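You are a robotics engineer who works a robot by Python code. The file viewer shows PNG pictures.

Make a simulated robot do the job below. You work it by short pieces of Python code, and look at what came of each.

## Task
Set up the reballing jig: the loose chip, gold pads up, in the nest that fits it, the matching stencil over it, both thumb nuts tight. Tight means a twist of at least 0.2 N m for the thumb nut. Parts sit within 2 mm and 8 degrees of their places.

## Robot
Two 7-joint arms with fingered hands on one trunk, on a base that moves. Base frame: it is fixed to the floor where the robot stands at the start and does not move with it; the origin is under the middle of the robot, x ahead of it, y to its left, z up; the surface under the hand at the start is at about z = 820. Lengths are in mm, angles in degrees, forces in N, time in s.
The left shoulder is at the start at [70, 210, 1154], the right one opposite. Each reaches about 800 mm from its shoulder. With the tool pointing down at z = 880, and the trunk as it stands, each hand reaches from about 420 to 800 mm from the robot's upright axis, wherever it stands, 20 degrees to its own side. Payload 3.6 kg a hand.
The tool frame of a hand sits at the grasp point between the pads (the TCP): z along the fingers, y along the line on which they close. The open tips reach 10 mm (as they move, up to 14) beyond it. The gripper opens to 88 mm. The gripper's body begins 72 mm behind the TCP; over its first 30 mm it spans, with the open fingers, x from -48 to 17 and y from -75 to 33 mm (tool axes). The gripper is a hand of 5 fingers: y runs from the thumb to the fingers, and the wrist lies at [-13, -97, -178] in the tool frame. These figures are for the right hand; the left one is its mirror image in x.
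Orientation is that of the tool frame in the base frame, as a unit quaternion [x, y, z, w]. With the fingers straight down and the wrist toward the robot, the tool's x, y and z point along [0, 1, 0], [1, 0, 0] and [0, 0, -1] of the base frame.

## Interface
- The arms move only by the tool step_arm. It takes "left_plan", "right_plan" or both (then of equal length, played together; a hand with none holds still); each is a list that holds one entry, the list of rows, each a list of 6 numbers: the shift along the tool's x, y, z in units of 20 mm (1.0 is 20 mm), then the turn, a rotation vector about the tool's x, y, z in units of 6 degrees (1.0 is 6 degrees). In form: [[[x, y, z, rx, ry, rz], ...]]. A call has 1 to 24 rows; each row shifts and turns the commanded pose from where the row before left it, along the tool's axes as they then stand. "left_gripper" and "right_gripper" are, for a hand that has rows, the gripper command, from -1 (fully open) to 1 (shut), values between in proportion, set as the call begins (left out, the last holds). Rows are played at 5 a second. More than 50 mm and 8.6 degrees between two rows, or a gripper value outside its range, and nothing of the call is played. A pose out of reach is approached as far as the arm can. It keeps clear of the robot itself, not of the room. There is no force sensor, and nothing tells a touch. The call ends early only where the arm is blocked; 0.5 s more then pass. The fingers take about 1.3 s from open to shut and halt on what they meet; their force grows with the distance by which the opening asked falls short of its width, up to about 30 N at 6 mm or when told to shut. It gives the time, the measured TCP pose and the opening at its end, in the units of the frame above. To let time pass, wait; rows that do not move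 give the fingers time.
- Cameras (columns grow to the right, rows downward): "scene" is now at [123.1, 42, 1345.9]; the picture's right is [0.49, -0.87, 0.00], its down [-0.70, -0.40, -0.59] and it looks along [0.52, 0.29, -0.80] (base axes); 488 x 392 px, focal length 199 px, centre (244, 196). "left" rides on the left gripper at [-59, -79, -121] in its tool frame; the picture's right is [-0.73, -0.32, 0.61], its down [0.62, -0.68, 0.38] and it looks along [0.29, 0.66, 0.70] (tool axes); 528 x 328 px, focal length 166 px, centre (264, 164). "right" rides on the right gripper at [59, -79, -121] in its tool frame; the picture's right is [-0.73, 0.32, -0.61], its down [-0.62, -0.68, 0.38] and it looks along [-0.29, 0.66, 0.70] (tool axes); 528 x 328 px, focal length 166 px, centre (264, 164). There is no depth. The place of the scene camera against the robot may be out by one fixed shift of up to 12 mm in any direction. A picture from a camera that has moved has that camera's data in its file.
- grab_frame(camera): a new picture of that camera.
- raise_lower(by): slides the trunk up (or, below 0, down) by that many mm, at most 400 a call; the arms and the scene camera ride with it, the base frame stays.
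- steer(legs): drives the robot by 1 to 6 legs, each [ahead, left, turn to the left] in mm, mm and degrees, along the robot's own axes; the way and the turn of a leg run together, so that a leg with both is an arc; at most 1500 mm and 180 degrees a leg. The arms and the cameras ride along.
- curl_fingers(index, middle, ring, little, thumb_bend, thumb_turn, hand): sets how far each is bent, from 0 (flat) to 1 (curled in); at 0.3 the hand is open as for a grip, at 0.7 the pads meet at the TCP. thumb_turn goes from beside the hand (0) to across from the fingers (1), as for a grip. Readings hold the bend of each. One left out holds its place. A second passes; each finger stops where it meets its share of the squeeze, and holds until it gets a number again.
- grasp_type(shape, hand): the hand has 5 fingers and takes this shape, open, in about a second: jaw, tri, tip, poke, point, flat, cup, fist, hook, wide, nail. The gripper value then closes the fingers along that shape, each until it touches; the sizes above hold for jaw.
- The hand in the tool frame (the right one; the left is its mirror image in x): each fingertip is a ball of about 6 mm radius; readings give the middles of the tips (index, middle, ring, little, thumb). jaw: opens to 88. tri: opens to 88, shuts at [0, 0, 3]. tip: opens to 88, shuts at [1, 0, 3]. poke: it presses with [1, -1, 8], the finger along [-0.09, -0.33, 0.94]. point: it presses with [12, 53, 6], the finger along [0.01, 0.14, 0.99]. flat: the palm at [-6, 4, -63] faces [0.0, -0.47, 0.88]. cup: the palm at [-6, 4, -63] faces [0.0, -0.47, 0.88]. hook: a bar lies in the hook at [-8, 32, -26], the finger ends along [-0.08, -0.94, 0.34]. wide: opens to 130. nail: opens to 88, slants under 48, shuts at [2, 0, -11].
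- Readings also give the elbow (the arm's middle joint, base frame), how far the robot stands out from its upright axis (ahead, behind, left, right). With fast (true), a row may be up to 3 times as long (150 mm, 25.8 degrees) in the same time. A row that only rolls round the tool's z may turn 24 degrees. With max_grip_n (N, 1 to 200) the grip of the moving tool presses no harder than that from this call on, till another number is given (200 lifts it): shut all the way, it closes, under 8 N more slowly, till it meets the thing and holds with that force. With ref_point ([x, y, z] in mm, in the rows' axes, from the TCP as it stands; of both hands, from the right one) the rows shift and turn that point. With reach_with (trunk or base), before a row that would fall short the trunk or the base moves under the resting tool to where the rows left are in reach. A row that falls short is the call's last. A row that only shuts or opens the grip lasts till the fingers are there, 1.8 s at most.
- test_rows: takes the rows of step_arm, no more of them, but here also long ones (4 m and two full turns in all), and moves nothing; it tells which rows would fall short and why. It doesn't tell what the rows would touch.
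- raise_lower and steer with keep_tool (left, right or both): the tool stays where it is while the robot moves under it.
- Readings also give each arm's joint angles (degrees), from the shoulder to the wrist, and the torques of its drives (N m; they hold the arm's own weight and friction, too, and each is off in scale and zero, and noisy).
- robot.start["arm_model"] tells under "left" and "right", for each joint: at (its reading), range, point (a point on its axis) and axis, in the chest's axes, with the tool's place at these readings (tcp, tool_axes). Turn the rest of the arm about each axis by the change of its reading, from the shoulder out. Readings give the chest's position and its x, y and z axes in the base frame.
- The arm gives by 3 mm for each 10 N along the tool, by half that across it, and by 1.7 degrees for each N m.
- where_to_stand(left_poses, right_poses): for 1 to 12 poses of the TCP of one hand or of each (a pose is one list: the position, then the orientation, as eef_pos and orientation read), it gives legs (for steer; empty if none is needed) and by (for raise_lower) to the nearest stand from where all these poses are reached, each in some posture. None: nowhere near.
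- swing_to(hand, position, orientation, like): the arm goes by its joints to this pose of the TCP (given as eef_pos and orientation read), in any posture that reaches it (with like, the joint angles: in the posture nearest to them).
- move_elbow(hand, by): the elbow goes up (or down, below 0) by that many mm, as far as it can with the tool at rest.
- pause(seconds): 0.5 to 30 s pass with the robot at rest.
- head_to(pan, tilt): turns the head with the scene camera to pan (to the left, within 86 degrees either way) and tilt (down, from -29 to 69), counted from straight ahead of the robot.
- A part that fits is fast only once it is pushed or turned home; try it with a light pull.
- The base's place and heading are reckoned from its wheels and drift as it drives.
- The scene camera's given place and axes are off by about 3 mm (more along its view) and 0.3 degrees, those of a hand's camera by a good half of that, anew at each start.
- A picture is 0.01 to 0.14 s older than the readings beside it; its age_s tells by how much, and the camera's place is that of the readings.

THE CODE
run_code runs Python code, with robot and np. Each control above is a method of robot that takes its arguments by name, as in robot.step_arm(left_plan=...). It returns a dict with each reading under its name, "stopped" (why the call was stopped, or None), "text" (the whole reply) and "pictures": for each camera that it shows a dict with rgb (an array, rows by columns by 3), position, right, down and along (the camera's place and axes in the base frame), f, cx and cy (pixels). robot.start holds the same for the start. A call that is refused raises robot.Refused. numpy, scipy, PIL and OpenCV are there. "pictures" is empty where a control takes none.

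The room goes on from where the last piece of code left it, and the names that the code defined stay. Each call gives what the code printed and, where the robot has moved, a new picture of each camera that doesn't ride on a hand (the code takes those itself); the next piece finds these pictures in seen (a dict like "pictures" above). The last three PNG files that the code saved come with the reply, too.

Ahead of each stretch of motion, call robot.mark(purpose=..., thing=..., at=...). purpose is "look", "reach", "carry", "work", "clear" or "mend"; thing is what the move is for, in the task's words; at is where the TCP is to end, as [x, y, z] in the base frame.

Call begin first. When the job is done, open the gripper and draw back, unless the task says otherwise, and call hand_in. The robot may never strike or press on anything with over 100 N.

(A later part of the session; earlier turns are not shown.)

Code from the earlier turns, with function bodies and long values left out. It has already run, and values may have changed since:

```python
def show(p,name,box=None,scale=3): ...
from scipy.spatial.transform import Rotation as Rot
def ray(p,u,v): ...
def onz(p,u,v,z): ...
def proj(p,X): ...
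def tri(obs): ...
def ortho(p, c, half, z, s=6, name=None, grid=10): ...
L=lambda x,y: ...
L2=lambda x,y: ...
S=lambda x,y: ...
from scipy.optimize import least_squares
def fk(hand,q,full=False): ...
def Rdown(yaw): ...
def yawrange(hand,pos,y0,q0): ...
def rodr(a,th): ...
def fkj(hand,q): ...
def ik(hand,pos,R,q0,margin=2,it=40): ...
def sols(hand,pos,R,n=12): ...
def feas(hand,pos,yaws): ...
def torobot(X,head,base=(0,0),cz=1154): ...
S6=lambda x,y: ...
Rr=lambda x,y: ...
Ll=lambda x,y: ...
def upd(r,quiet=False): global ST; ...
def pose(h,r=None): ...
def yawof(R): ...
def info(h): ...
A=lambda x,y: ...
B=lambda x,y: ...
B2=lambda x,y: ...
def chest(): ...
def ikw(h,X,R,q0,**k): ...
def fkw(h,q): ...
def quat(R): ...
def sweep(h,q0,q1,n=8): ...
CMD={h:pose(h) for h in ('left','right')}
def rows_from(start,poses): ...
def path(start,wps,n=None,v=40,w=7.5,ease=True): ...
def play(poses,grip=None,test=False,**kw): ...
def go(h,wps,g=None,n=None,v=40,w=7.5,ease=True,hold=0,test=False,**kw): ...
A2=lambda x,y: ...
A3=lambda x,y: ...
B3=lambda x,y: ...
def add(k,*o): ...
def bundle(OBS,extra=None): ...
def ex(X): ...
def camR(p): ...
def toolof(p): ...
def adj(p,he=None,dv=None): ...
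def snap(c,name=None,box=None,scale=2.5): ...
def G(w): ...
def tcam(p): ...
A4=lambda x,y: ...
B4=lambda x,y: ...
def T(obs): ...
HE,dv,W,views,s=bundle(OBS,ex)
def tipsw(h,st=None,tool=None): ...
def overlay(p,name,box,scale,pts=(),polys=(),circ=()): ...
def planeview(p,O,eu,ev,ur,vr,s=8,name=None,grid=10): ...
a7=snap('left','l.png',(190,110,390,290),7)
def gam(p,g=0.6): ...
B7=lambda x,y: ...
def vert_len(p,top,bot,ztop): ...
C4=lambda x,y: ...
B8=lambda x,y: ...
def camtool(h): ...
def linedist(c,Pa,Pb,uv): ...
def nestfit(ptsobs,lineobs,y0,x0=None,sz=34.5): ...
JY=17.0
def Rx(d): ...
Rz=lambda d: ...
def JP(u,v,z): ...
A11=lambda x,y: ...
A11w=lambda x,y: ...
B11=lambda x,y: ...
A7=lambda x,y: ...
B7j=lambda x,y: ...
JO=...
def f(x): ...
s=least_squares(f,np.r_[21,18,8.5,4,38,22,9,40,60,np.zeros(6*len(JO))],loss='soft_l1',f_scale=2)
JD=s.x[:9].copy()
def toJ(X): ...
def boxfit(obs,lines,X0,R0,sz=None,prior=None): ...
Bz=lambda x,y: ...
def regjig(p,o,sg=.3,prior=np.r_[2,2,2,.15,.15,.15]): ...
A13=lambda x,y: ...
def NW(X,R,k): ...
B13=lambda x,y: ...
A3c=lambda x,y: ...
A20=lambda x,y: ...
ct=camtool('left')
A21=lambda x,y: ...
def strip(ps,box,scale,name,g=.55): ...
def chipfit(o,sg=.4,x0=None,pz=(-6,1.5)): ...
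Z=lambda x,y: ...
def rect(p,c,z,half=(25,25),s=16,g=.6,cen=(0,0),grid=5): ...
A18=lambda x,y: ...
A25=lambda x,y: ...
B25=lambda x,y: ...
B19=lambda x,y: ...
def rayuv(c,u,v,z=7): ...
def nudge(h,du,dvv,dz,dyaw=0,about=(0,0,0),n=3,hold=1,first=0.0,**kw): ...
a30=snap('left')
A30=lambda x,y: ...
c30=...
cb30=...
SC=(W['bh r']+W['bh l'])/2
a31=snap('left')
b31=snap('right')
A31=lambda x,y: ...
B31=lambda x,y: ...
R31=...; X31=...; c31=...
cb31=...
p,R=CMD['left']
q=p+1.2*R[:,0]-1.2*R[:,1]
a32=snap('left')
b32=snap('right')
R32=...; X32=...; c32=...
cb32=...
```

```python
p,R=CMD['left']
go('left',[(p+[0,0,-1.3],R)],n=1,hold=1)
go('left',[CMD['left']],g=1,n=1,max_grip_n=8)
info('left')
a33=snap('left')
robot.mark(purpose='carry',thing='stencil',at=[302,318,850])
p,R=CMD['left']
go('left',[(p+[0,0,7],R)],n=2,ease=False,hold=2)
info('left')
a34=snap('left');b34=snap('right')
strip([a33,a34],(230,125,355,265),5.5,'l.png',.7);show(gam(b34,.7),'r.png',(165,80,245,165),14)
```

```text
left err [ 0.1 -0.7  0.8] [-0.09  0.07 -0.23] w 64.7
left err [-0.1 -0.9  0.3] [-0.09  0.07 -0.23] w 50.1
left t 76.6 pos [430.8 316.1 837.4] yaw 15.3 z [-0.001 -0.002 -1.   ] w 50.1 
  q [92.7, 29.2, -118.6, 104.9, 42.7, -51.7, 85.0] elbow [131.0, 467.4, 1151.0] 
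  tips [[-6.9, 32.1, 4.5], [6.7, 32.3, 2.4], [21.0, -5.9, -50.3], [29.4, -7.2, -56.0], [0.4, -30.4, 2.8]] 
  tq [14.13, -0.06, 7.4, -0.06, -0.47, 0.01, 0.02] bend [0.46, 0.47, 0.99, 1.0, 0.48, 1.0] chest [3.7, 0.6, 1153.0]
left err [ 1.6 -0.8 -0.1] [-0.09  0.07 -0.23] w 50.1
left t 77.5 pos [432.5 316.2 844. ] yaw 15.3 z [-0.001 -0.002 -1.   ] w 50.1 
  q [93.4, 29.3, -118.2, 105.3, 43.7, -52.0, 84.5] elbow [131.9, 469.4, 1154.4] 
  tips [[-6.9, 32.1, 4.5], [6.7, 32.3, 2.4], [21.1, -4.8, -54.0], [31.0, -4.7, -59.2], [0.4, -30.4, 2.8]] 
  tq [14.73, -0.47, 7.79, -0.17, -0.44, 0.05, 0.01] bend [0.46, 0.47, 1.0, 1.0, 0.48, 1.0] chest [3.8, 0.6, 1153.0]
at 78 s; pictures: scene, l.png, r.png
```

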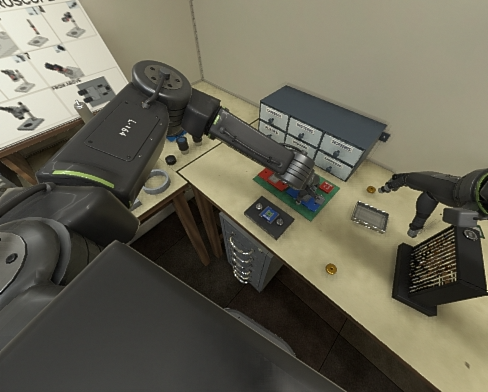

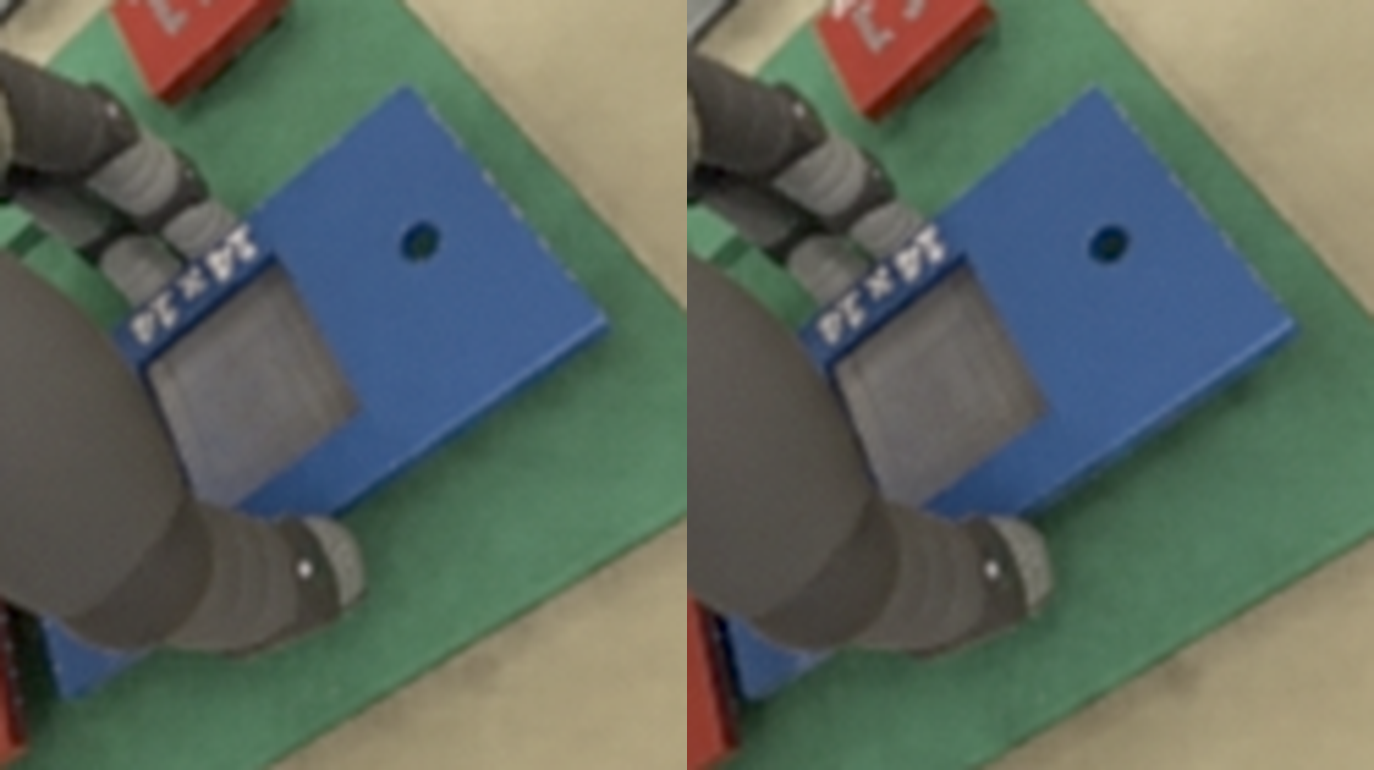

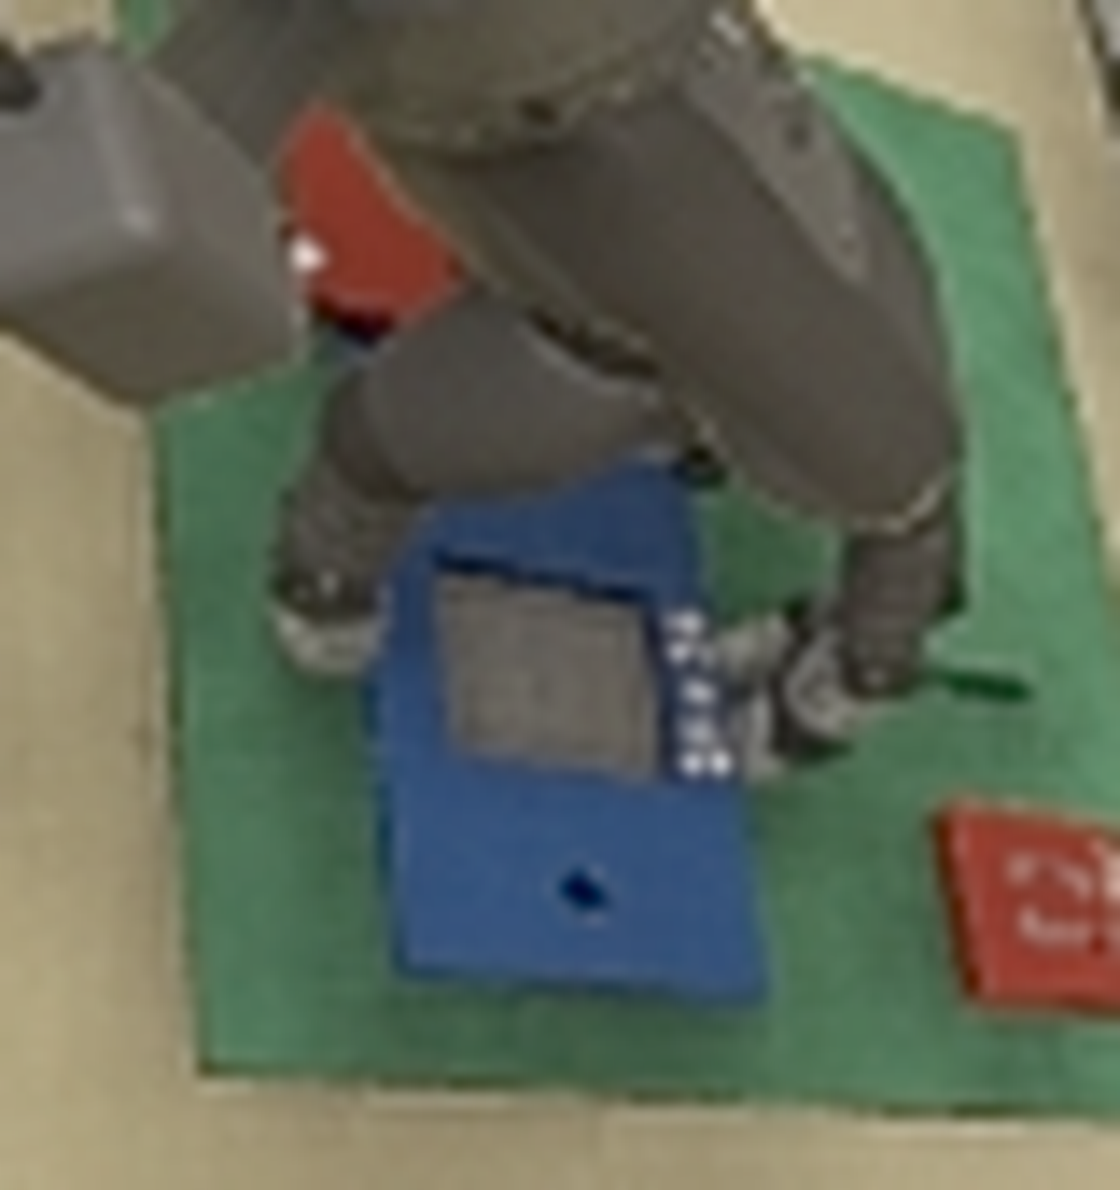

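```python
SM={k:None for k in('bs fl','bs fr','bs nl','bs nr','bh r','bh l')}
SYAW=np.degrees(np.arctan2(*(W['bh l']-W['bh r'])[[1,0]]))-90;print(SYAW)
for k in SM:print(k,(Rdown(SYAW).T@(W[k]-SC)).round(1))
SM={'bs fl':(51.5,26.6),'bs fr':(-51.5,26.6),'bs nl':(51.5,-26.6),'bs nr':(-51.5,-26.6),'bh r':(-38,0),'bh l':(38,0)}
def stenfit(o,x0=np.array([0,0,.7,0,0,0.]),pr=np.r_[3,3,1.0,1.5,1.5,3]):
    def mk(x):
        Rn=Rot.from_rotvec(np.radians(x[3:6])).as_matrix();return lambda a,b,z=0:x[:3]+Rn@np.array([a,b,z])
    def f(x):
        N=mk(x);r=[]
        for k,uv in o.items():r+=list((proj(ct,N(*SM[k]))-uv)/.35)
        return np.r_[r,(x-x0)/pr]
    s=least_squares(f,x0);return s.x,(s.fun[:-6]*.35).round(1),mk(s.x)
Z=lambda x,y:(230+(x-687)/5.5,125+y/5.5)
x,res,N=stenfit({'bs fr':Z(1097,84),'bs nr':Z(1299,319),'bh r':Z(1109,244),'bs nl':Z(750,698)});print(x.round(2),res)
Rn=Rot.from_rotvec(np.radians(x[3:6])).as_matrix()
Rs=Rdown(JY)@Rot.from_rotvec(np.radians([0,0,x[5]])).as_matrix().T
Ps=JP(0,0,31)-Rs@x[:3]-np.array([1.8,0.6,-0.7])
print(Ps,yawof(Rs))
p,R=CMD['left']
go('left',[(p+[0,0,18],R),((400,317,884),R),(Ps+[12,0,16],Rs),(Ps,Rs)],n=13,hold=1)
info('left')
a35=snap('left');b35=snap('right')
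show(gam(a35,.6),'l.png',(230,125,375,275),8.5);show(gam(b35,.6),'r.png',(90,45,170,130),14)
```

```text
15.495622111192276
bs fl [51.7 26.7 -0.1]
bs fr [-51.2  26.5  -0.1]
bs nl [ 51.7 -26.5  -0.2]
bs nr [-51.  -27.   -0.2]
bh r [-38.1   0.    0.2]
bh l [38.1  0.  -0.2]
[-1.07 -1.24  0.75 -0.07  0.85 -0.64] [-0.1 -0.1 -0.4  0.2  0.5 -0.3  0.   0.1]
[301.39330995 319.1724009  868.45370117] 16.35583176168227
left err [-1.  -1.1 -0.1] [0.14 0.18 0.06] w 50.1
left t 80.5 pos [300.4 318.1 868.4] yaw 16.4 z [-0.003  0.002 -1.   ] w 50.1 
  q [97.4, 47.8, -123.1, 134.7, 32.7, -63.1, 92.6] elbow [42.7, 511.8, 1169.2] 
  tips [[-6.9, 32.1, 4.5], [6.7, 32.3, 2.4], [21.3, -3.0, -55.7], [31.0, -4.7, -59.2], [0.4, -30.4, 2.8]] 
  tq [10.43, -0.95, 6.29, 0.63, -0.58, -0.03, 0.04] bend [0.46, 0.47, 1.0, 1.0, 0.48, 1.0] chest [3.2, 1.6, 1154.9]
at 81 s; pictures: scene, l.png, r.png
```

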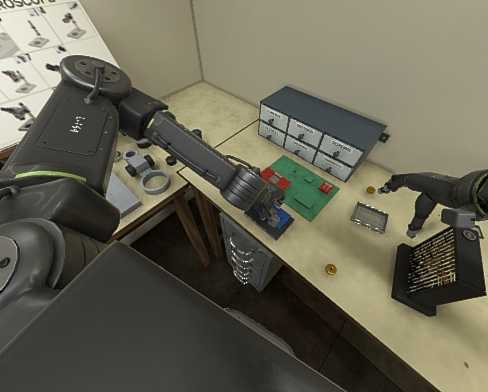

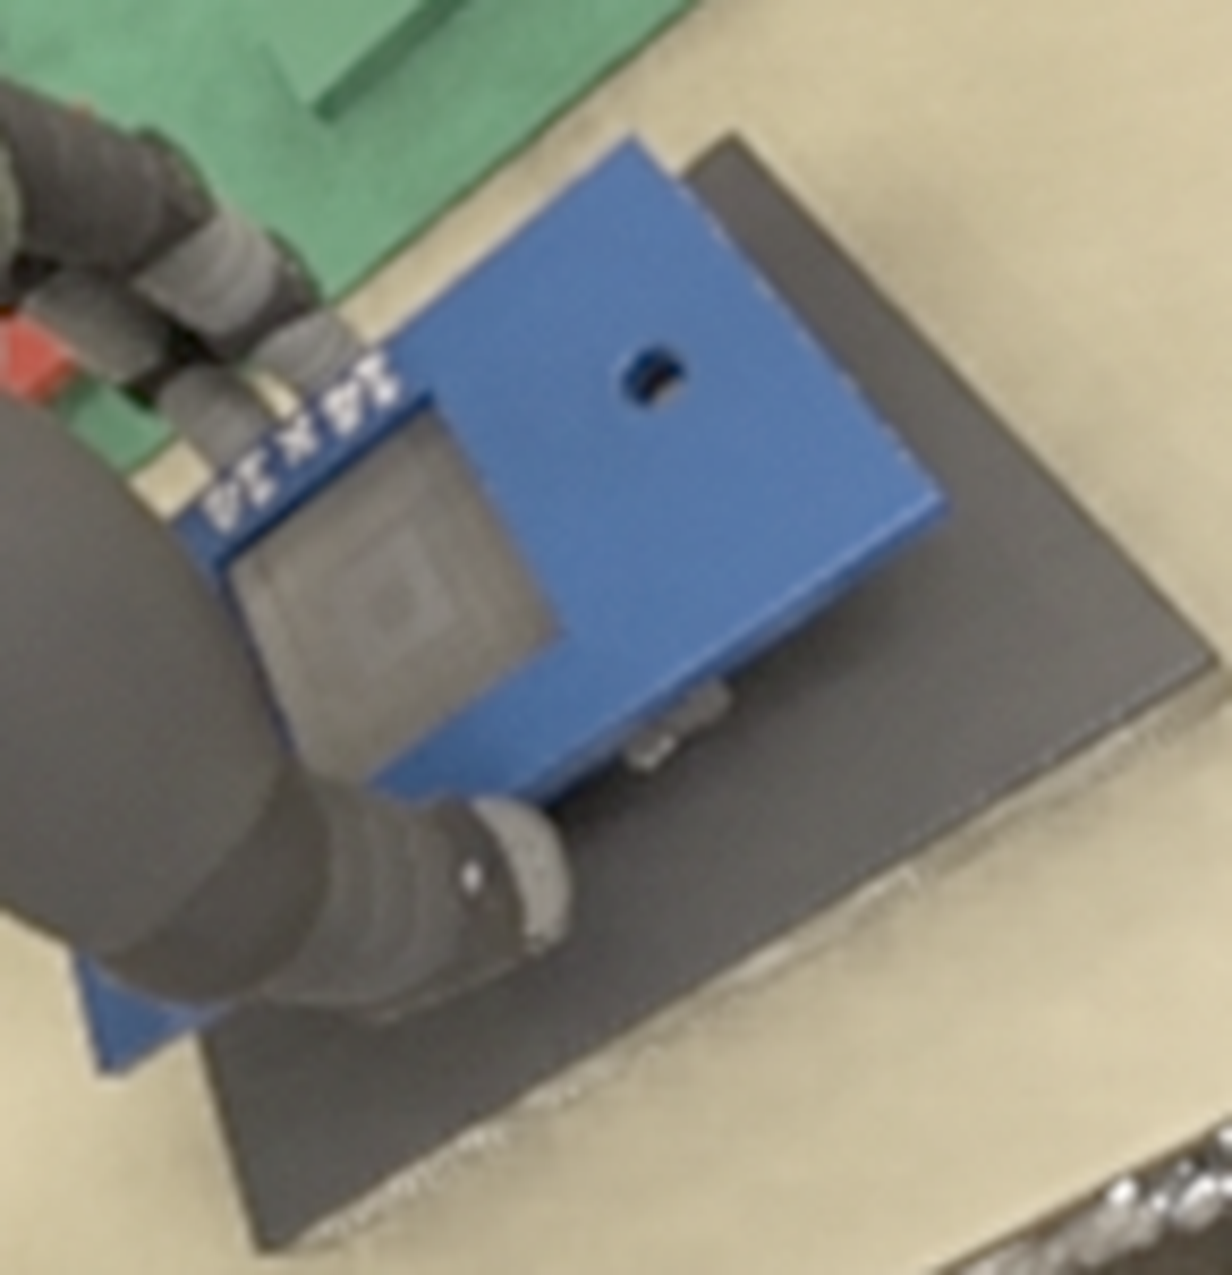

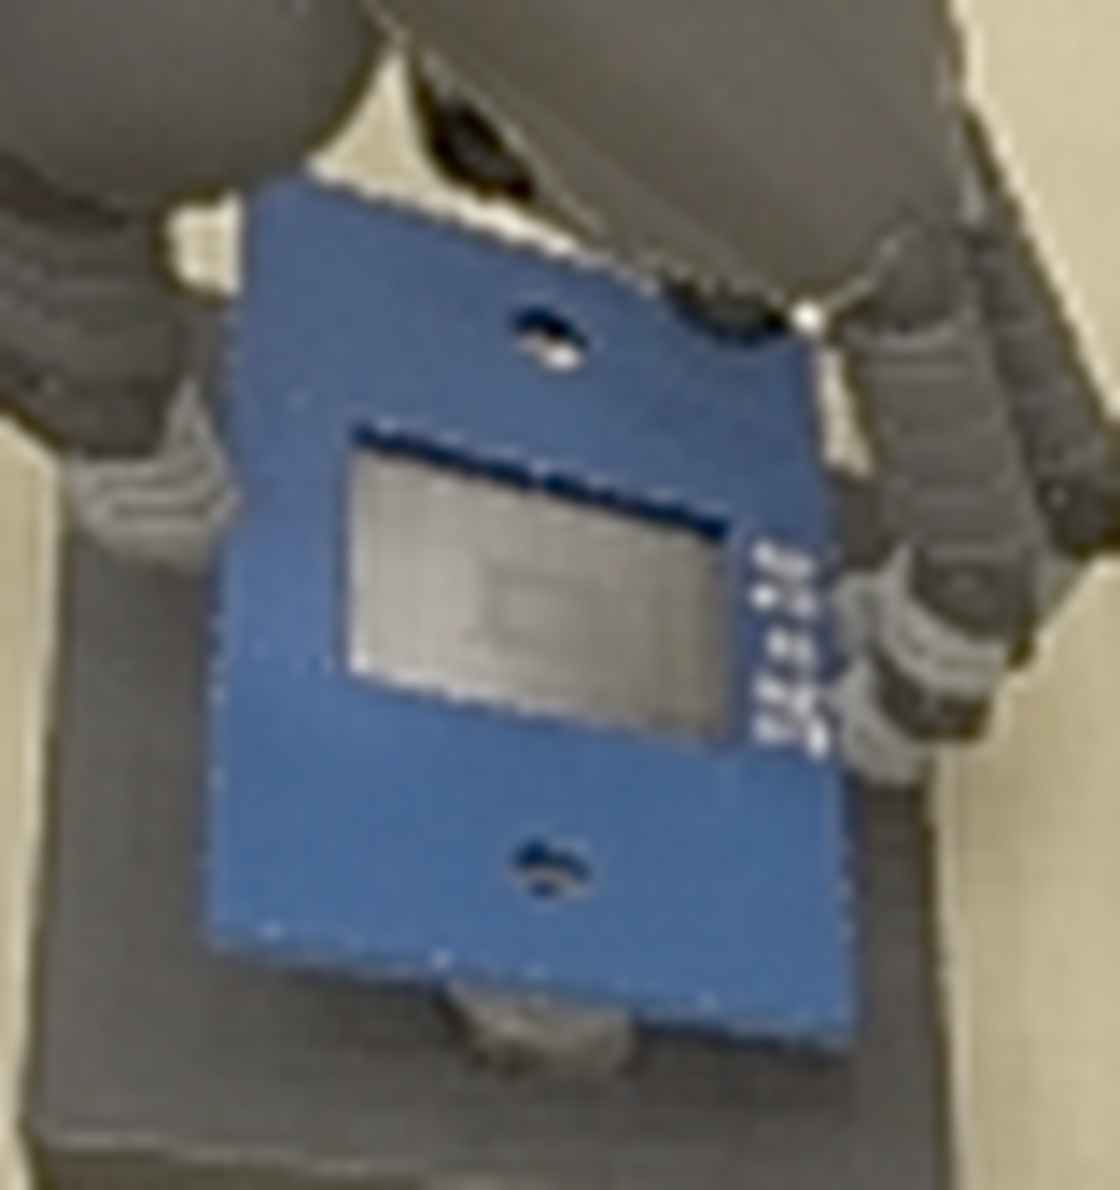

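```python
from scipy.ndimage import map_coordinates,gaussian_filter1d
def edgepts(p,c,Pa,Pb,n=12,rad=3.5,chan=None,sign=0):
    im=p['rgb'].astype(float)
    g=im.mean(2) if chan is None else im@np.array(chan,float)
    out=[]
    for t in np.linspace(0,1,n):
        X=Pa+(Pb-Pa)*t;u=proj(c,X);d=proj(c,X+(Pb-Pa)*1e-3)-u;d/=np.linalg.norm(d);nn=np.array([-d[1],d[0]])
        ss=np.arange(-rad,rad+.01,.1);prof=0
        for k in(-1,0,1):
            q=u+ss[:,None]*nn+k*d-.5;prof=prof+map_coordinates(g,[q[:,1],q[:,0]],order=3,mode='nearest')
        gr=np.gradient(gaussian_filter1d(prof,4));gr=np.abs(gr) if sign==0 else gr*sign
        i=np.argmax(gr);out.append(u+ss[i]*nn)
    return np.array(out)
def lined(c,Pa,Pb,uv):
    a_,b_=proj(c,Pa),proj(c,Pb);d=(b_-a_)/np.linalg.norm(b_-a_);return d[0]*(uv[:,1]-a_[1])-d[1]*(uv[:,0]-a_[0])
pu,pv=JD[7],JD[8]
SEG={'right':((pu-4,-pv,0),(-pu+4,-pv,0)),'far':((pu,-pv+2,0),(pu,-pv+9,0)),'left':((-pu+3,pv,0),(-pu+16,pv,0)),'near':((-pu,-pv+4,0),(-pu,pv-6,0))}
A35=lambda x,y:(230+x/8.5,125+y/8.5)
c35,X35,R35=regjig(a35,{'p fr':A35(733,130),'p nr':A35(1217,655),'p nl':A35(258,1250),'o nr':A35(735,712),'e nr':A35(632,752)})
c7=adj(a7,None,s.x[15:21]) if False else regjig(a7,JO[1][1])[0]
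for k,(pa,pb) in SEG.items():
    Pa,Pb=JP(*pa),JP(*pb)
    for nm,p_,c_ in(('a7',a7,c7),('a30',a30,c30),('a35',a35,c35)):
        e=lined(c_,Pa,Pb,edgepts(p_,c_,Pa,Pb,n=8,rad=2.5));print(k,nm,e.round(1))
x,res,N=stenfit({'bs fr':A35(632,131),'bs nr':A35(945,495),'bh r':A35(652,377),'bs nl':A35(103,1075)});print(x.round(2),res)
for k in('bh r','bh l'):print(k,toJ(X35+R35@N(*SM[k])).round(2))
B35=lambda x,y:(90+x/14,45+y/14)
for nm,uv in(('r',(551,868)),('l',(548,338))):
    print(nm,toJ(onz(cb30,*B35(*uv),867)).round(2))
```

```text
dv [-0.78  0.22 -0.4  -0.04 -0.    0.03] res [ 0.1  0.1  0.1  0.1  0.3  0.1 -0.3 -0.9 -0.3  0.4]
dv [-0.35  0.45  0.11  0.02 -0.02  0.04] res [-0.   0.2  0.  -0.1 -0.2  0.   0.1 -0.1  0.3 -0.1 -0.5 -0.1  0.6  0.1
 -0.2 -0.3 -0.2 -0.1 -0.1  0.2  0.1  0.2]
right a7 [-0.2 -0.3 -0.4 -0.3 -0.4 -0.5 -0.5 -0.5]
right a30 [-0.1 -0.2 -0.2 -0.2 -0.2 -0.2 -0.3 -0.4]
right a35 [-0.2 -0.2 -0.2 -0.3 -0.3 -0.4 -0.5 -0.4]
far a7 [-0.   0.   0.   0.   0.1  0.1  0.1  0.1]
far a30 [-0.1 -0.1 -0.1 -0.1 -0.1 -0.1 -0.1 -0.1]
far a35 [0.4 0.4 0.4 0.4 0.4 0.4 0.3 0.4]
left a7 [-0.6 -0.6 -0.5 -0.5 -0.5 -0.5 -0.5 -0.5]
left a30 [-0.1 -0.1 -0.1 -0.1 -0.1 -0.1 -0.1 -0.1]
left a35 [-0.7 -0.7 -0.7 -0.7 -0.6 -0.7 -0.7 -0.7]
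near a7 [-1.6 -1.6 -1.4 -1.3 -1.2 -1.2 -1.1 -1. ]
near a30 [-1.2 -1.2 -1.  -1.1 -0.8 -0.7 -0.6 -0.7]
near a35 [-1.4 -1.4 -1.2 -1.2 -1.1 -1.1 -1.  -1.1]
[-0.93 -0.91  1.39 -0.62  0.64 -0.55] [ 0.  -0.2 -0.4  0.1  0.5 -0.2 -0.1  0.2]
bh r [ -0.08 -38.74  30.23]
bh l [-0.09 37.25 31.27]
r [  0.4  -39.46  31.  ]
l [ 0.51 36.75 31.  ]
at 81 s; pictures: none, as the robot has not moved
```

```python
REF={}
for k,(pa,pb) in SEG.items():
    Pa,Pb=JP(*pa),JP(*pb);REF[k]=np.mean([lined(c_,Pa,Pb,edgepts(p_,c_,Pa,Pb,n=8,rad=2.5)) for p_,c_ in((a7,c7),(a30,c30))],0)
def regplate(p,v0=np.zeros(6),keys=SEG):
    v=v0
    for it in range(3):
        c=adj(p,None,v);E={k:edgepts(p,c,JP(*SEG[k][0]),JP(*SEG[k][1]),n=8,rad=4 if it==0 else 2.5) for k in keys}
        def f(v):
            c=adj(p,None,v)
            return np.r_[np.concatenate([(lined(c,JP(*SEG[k][0]),JP(*SEG[k][1]),E[k])-REF[k])/.3 for k in keys]),v/np.r_[2,2,2,.15,.15,.15]]
        s=least_squares(f,v,loss='soft_l1');v=s.x
    print('dv',v.round(2),'rms',np.sqrt(np.mean(s.fun[:-6]**2)).round(2))
    return adj(p,None,v),p['tool'][0]+v[:3],Rot.from_rotvec(np.radians(v[3:])).as_matrix()@p['tool'][1]
c35,X35,R35=regplate(a35)
for k in('bh r','bh l'):print(k,toJ(X35+R35@N(*SM[k])).round(2))
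hr,hl=[toJ(X35+R35@N(*SM[k])) for k in('bh r','bh l')];m=(hr+hl)/2
nudge('left',-(m[0]+0.45)/2,-m[1],-4.2,n=3,first=.3)
info('left')
a36=snap('left');b36=snap('right')
show(gam(a36,.6),'l.png',(230,125,375,275),8.5);show(gam(b36,.6),'r.png',(90,45,170,130),14)
c36,X36,R36=regplate(a36)
for k in('bh r','bh l'):print(k,toJ(X36+R36@N(*SM[k])).round(2))
```

```text
dv [-0.49  0.24 -1.2   0.04  0.06 -0.04] rms 0.14
bh r [  0.16 -38.8   29.37]
bh l [ 0.24 37.19 30.53]
left err [ 0.2 -1.   0. ] [0.05 0.25 0.06] w 50.1
left t 81.5 pos [301.  318.8 864.3] yaw 16.4 z [-0.004  0.001 -1.   ] w 50.1 
  q [96.8, 47.9, -123.3, 134.5, 32.0, -62.9, 92.6] elbow [41.3, 511.6, 1163.7] 
  tips [[-6.9, 32.1, 4.5], [6.7, 32.3, 2.4], [21.3, -3.0, -55.7], [31.0, -4.7, -59.2], [0.4, -30.4, 2.8]] 
  tq [10.45, -0.84, 6.87, 0.56, -0.56, -0.09, 0.05] bend [0.46, 0.47, 1.0, 1.0, 0.48, 1.0] chest [3.2, 1.6, 1154.9]
dv [ 1.32 -0.33 -0.16 -0.02 -0.01  0.08] rms 0.19
bh r [ -0.23 -37.91  25.8 ]
bh l [-0.12 38.08 26.93]
at 82 s; pictures: scene, l.png, r.png
```

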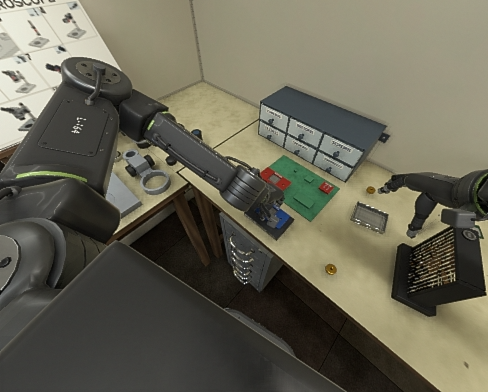

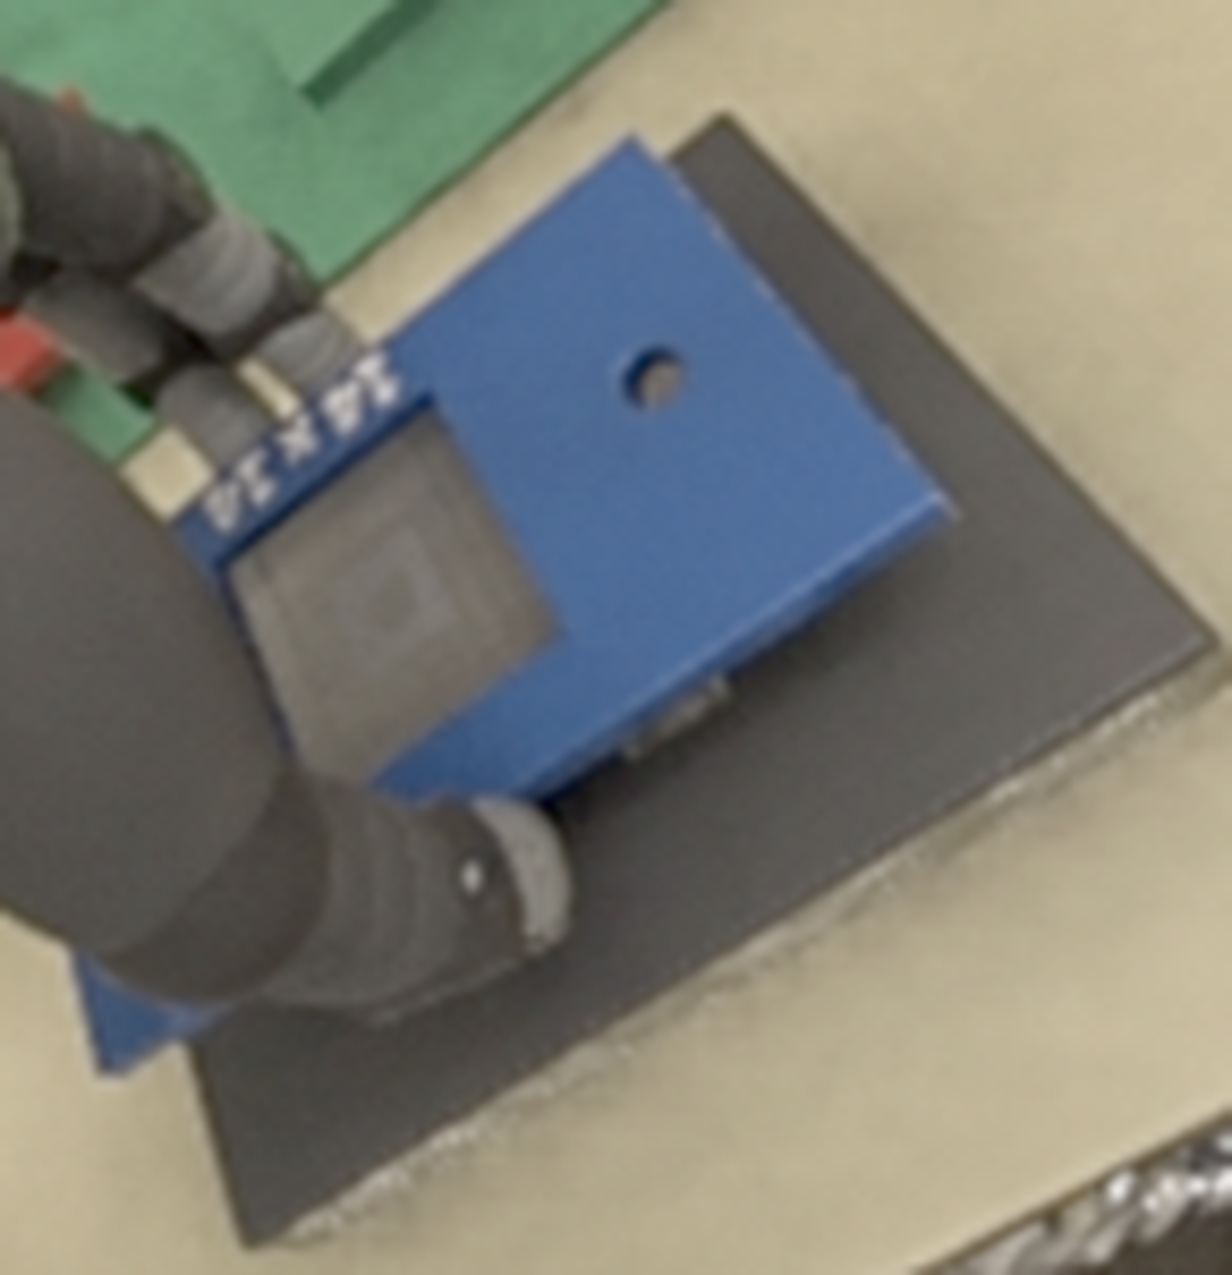

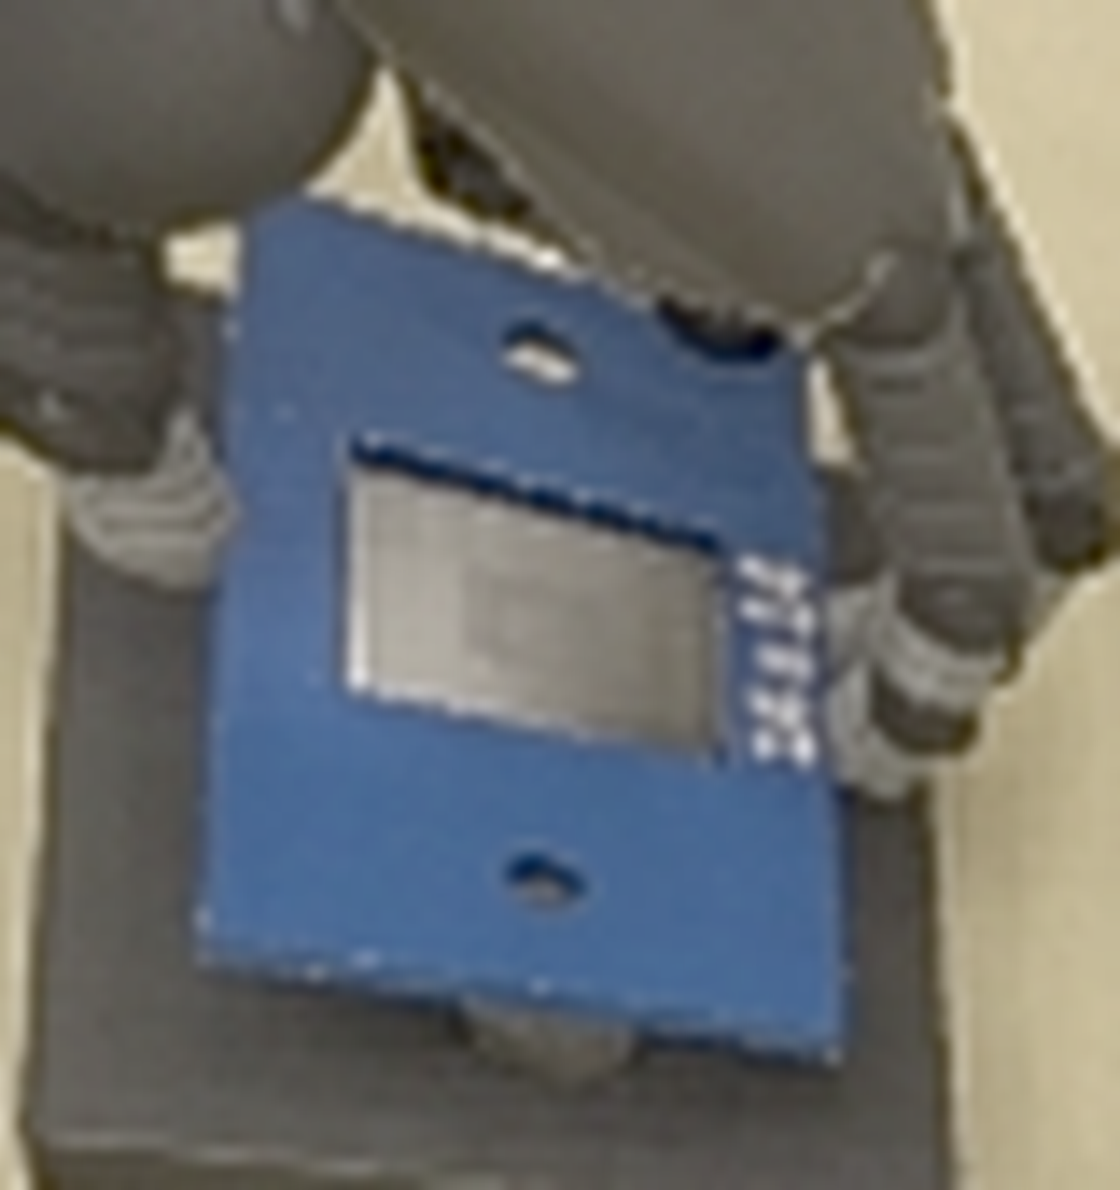

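```python
nudge('left',0.1,0,-4.5,n=3)
info('left')
a37=snap('left');b37=snap('right')
show(gam(a37,.6),'l.png',(230,125,375,275),8.5);show(gam(b37,.6),'r.png',(90,45,170,130),14)
c37,X37,R37=regplate(a37)
for k in('bh r','bh l'):print(k,toJ(X37+R37@N(*SM[k])).round(2))
```

```text
left err [-0.3 -3.1  0.4] [0.14 0.18 0.06] w 50.1
left t 82.4 pos [300.6 316.8 860.2] yaw 16.4 z [-0.003  0.002 -1.   ] w 50.1 
  q [96.0, 47.7, -123.3, 134.1, 31.1, -62.8, 92.9] elbow [40.8, 515.4, 1163.8] 
  tips [[-6.9, 32.1, 4.5], [6.7, 32.3, 2.4], [21.3, -3.0, -55.7], [31.0, -4.7, -59.2], [0.4, -30.4, 2.8]] 
  tq [10.58, 0.16, 6.04, 1.05, -0.61, -0.03, 0.04] bend [0.46, 0.47, 1.0, 1.0, 0.48, 1.0] chest [3.2, 1.6, 1154.9]
dv [ 1.05 -1.76 -0.52  0.    0.01  0.02] rms 0.16
bh r [ -0.05 -38.42  21.57]
bh l [ 0.07 37.57 22.78]
at 82 s; pictures: scene, l.png, r.png
```

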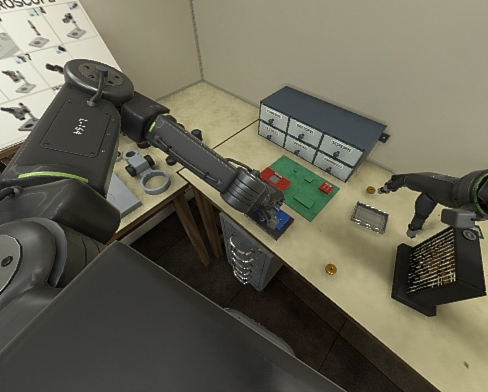

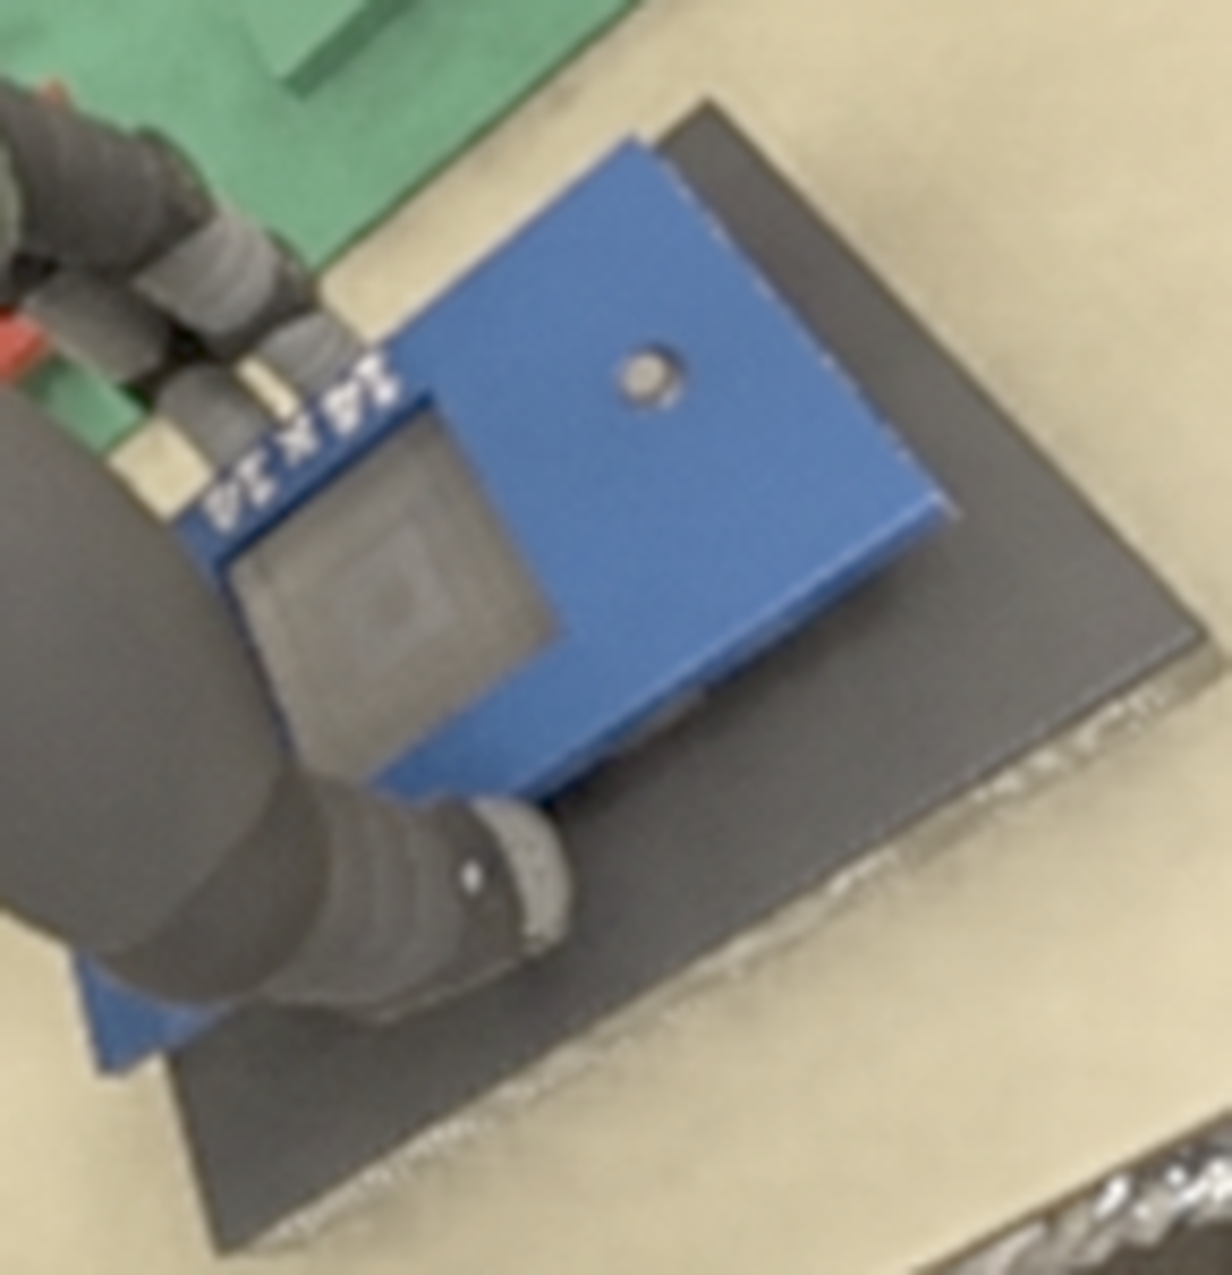

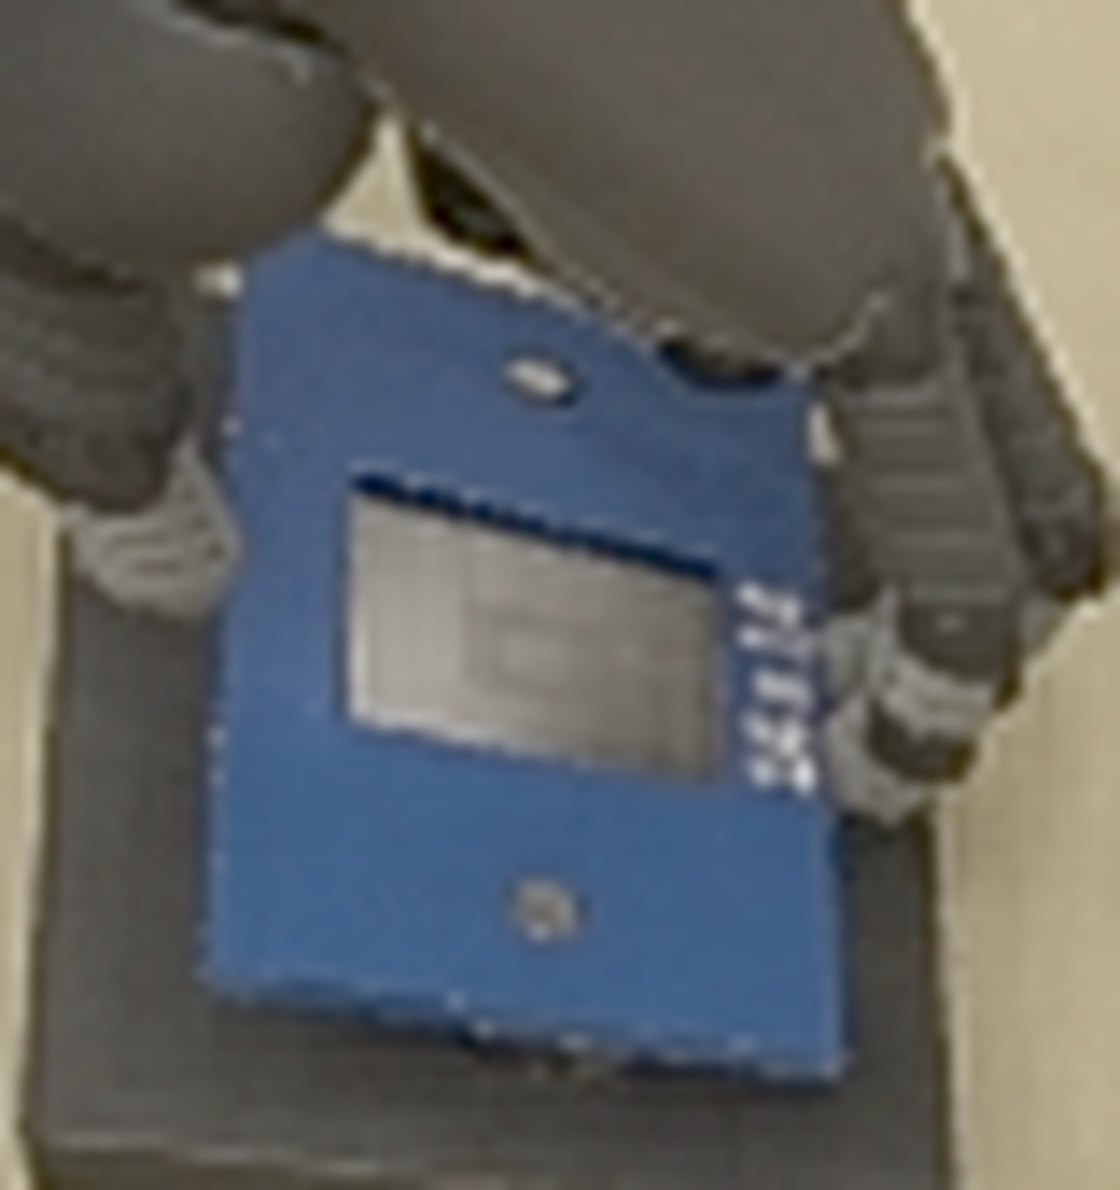

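```python
nudge('left',0,0.4,-10.2,n=5)
info('left')
a38=snap('left');b38=snap('right')
show(gam(a38,.6),'l.png',(230,125,375,275),8.5);show(gam(b38,.6),'r.png',(90,45,170,130),14)
c38,X38,R38=regplate(a38,keys=['right','left','near'])
for k in('bh r','bh l'):print(k,toJ(X38+R38@N(*SM[k])).round(2))
```

```text
left err [ 1.3 -0.8  0.6] [0.07 0.09 0.06] w 50.0
left t 83.8 pos [302.1 319.5 850.2] yaw 16.4 z [-0.002  0.001 -1.   ] w 50.0 
  q [94.4, 47.5, -123.6, 133.0, 29.4, -62.2, 93.2] elbow [43.9, 513.8, 1156.2] 
  tips [[-6.9, 32.1, 4.5], [6.3, 30.8, 3.6], [21.3, -3.0, -55.7], [31.0, -4.7, -59.2], [-0.2, -31.0, 2.5]] 
  tq [9.5, -0.88, 5.42, 0.3, -0.35, 0.01, -0.01] bend [0.46, 0.47, 1.0, 1.0, 0.48, 1.0] chest [1.7, 1.3, 1154.3]
dv [ 2.01  0.14 -0.12 -0.01 -0.01  0.03] rms 0.21
bh r [  0.55 -37.39  12.13]
bh l [ 0.68 38.6  13.29]
at 84 s; pictures: scene, l.png, r.png
```

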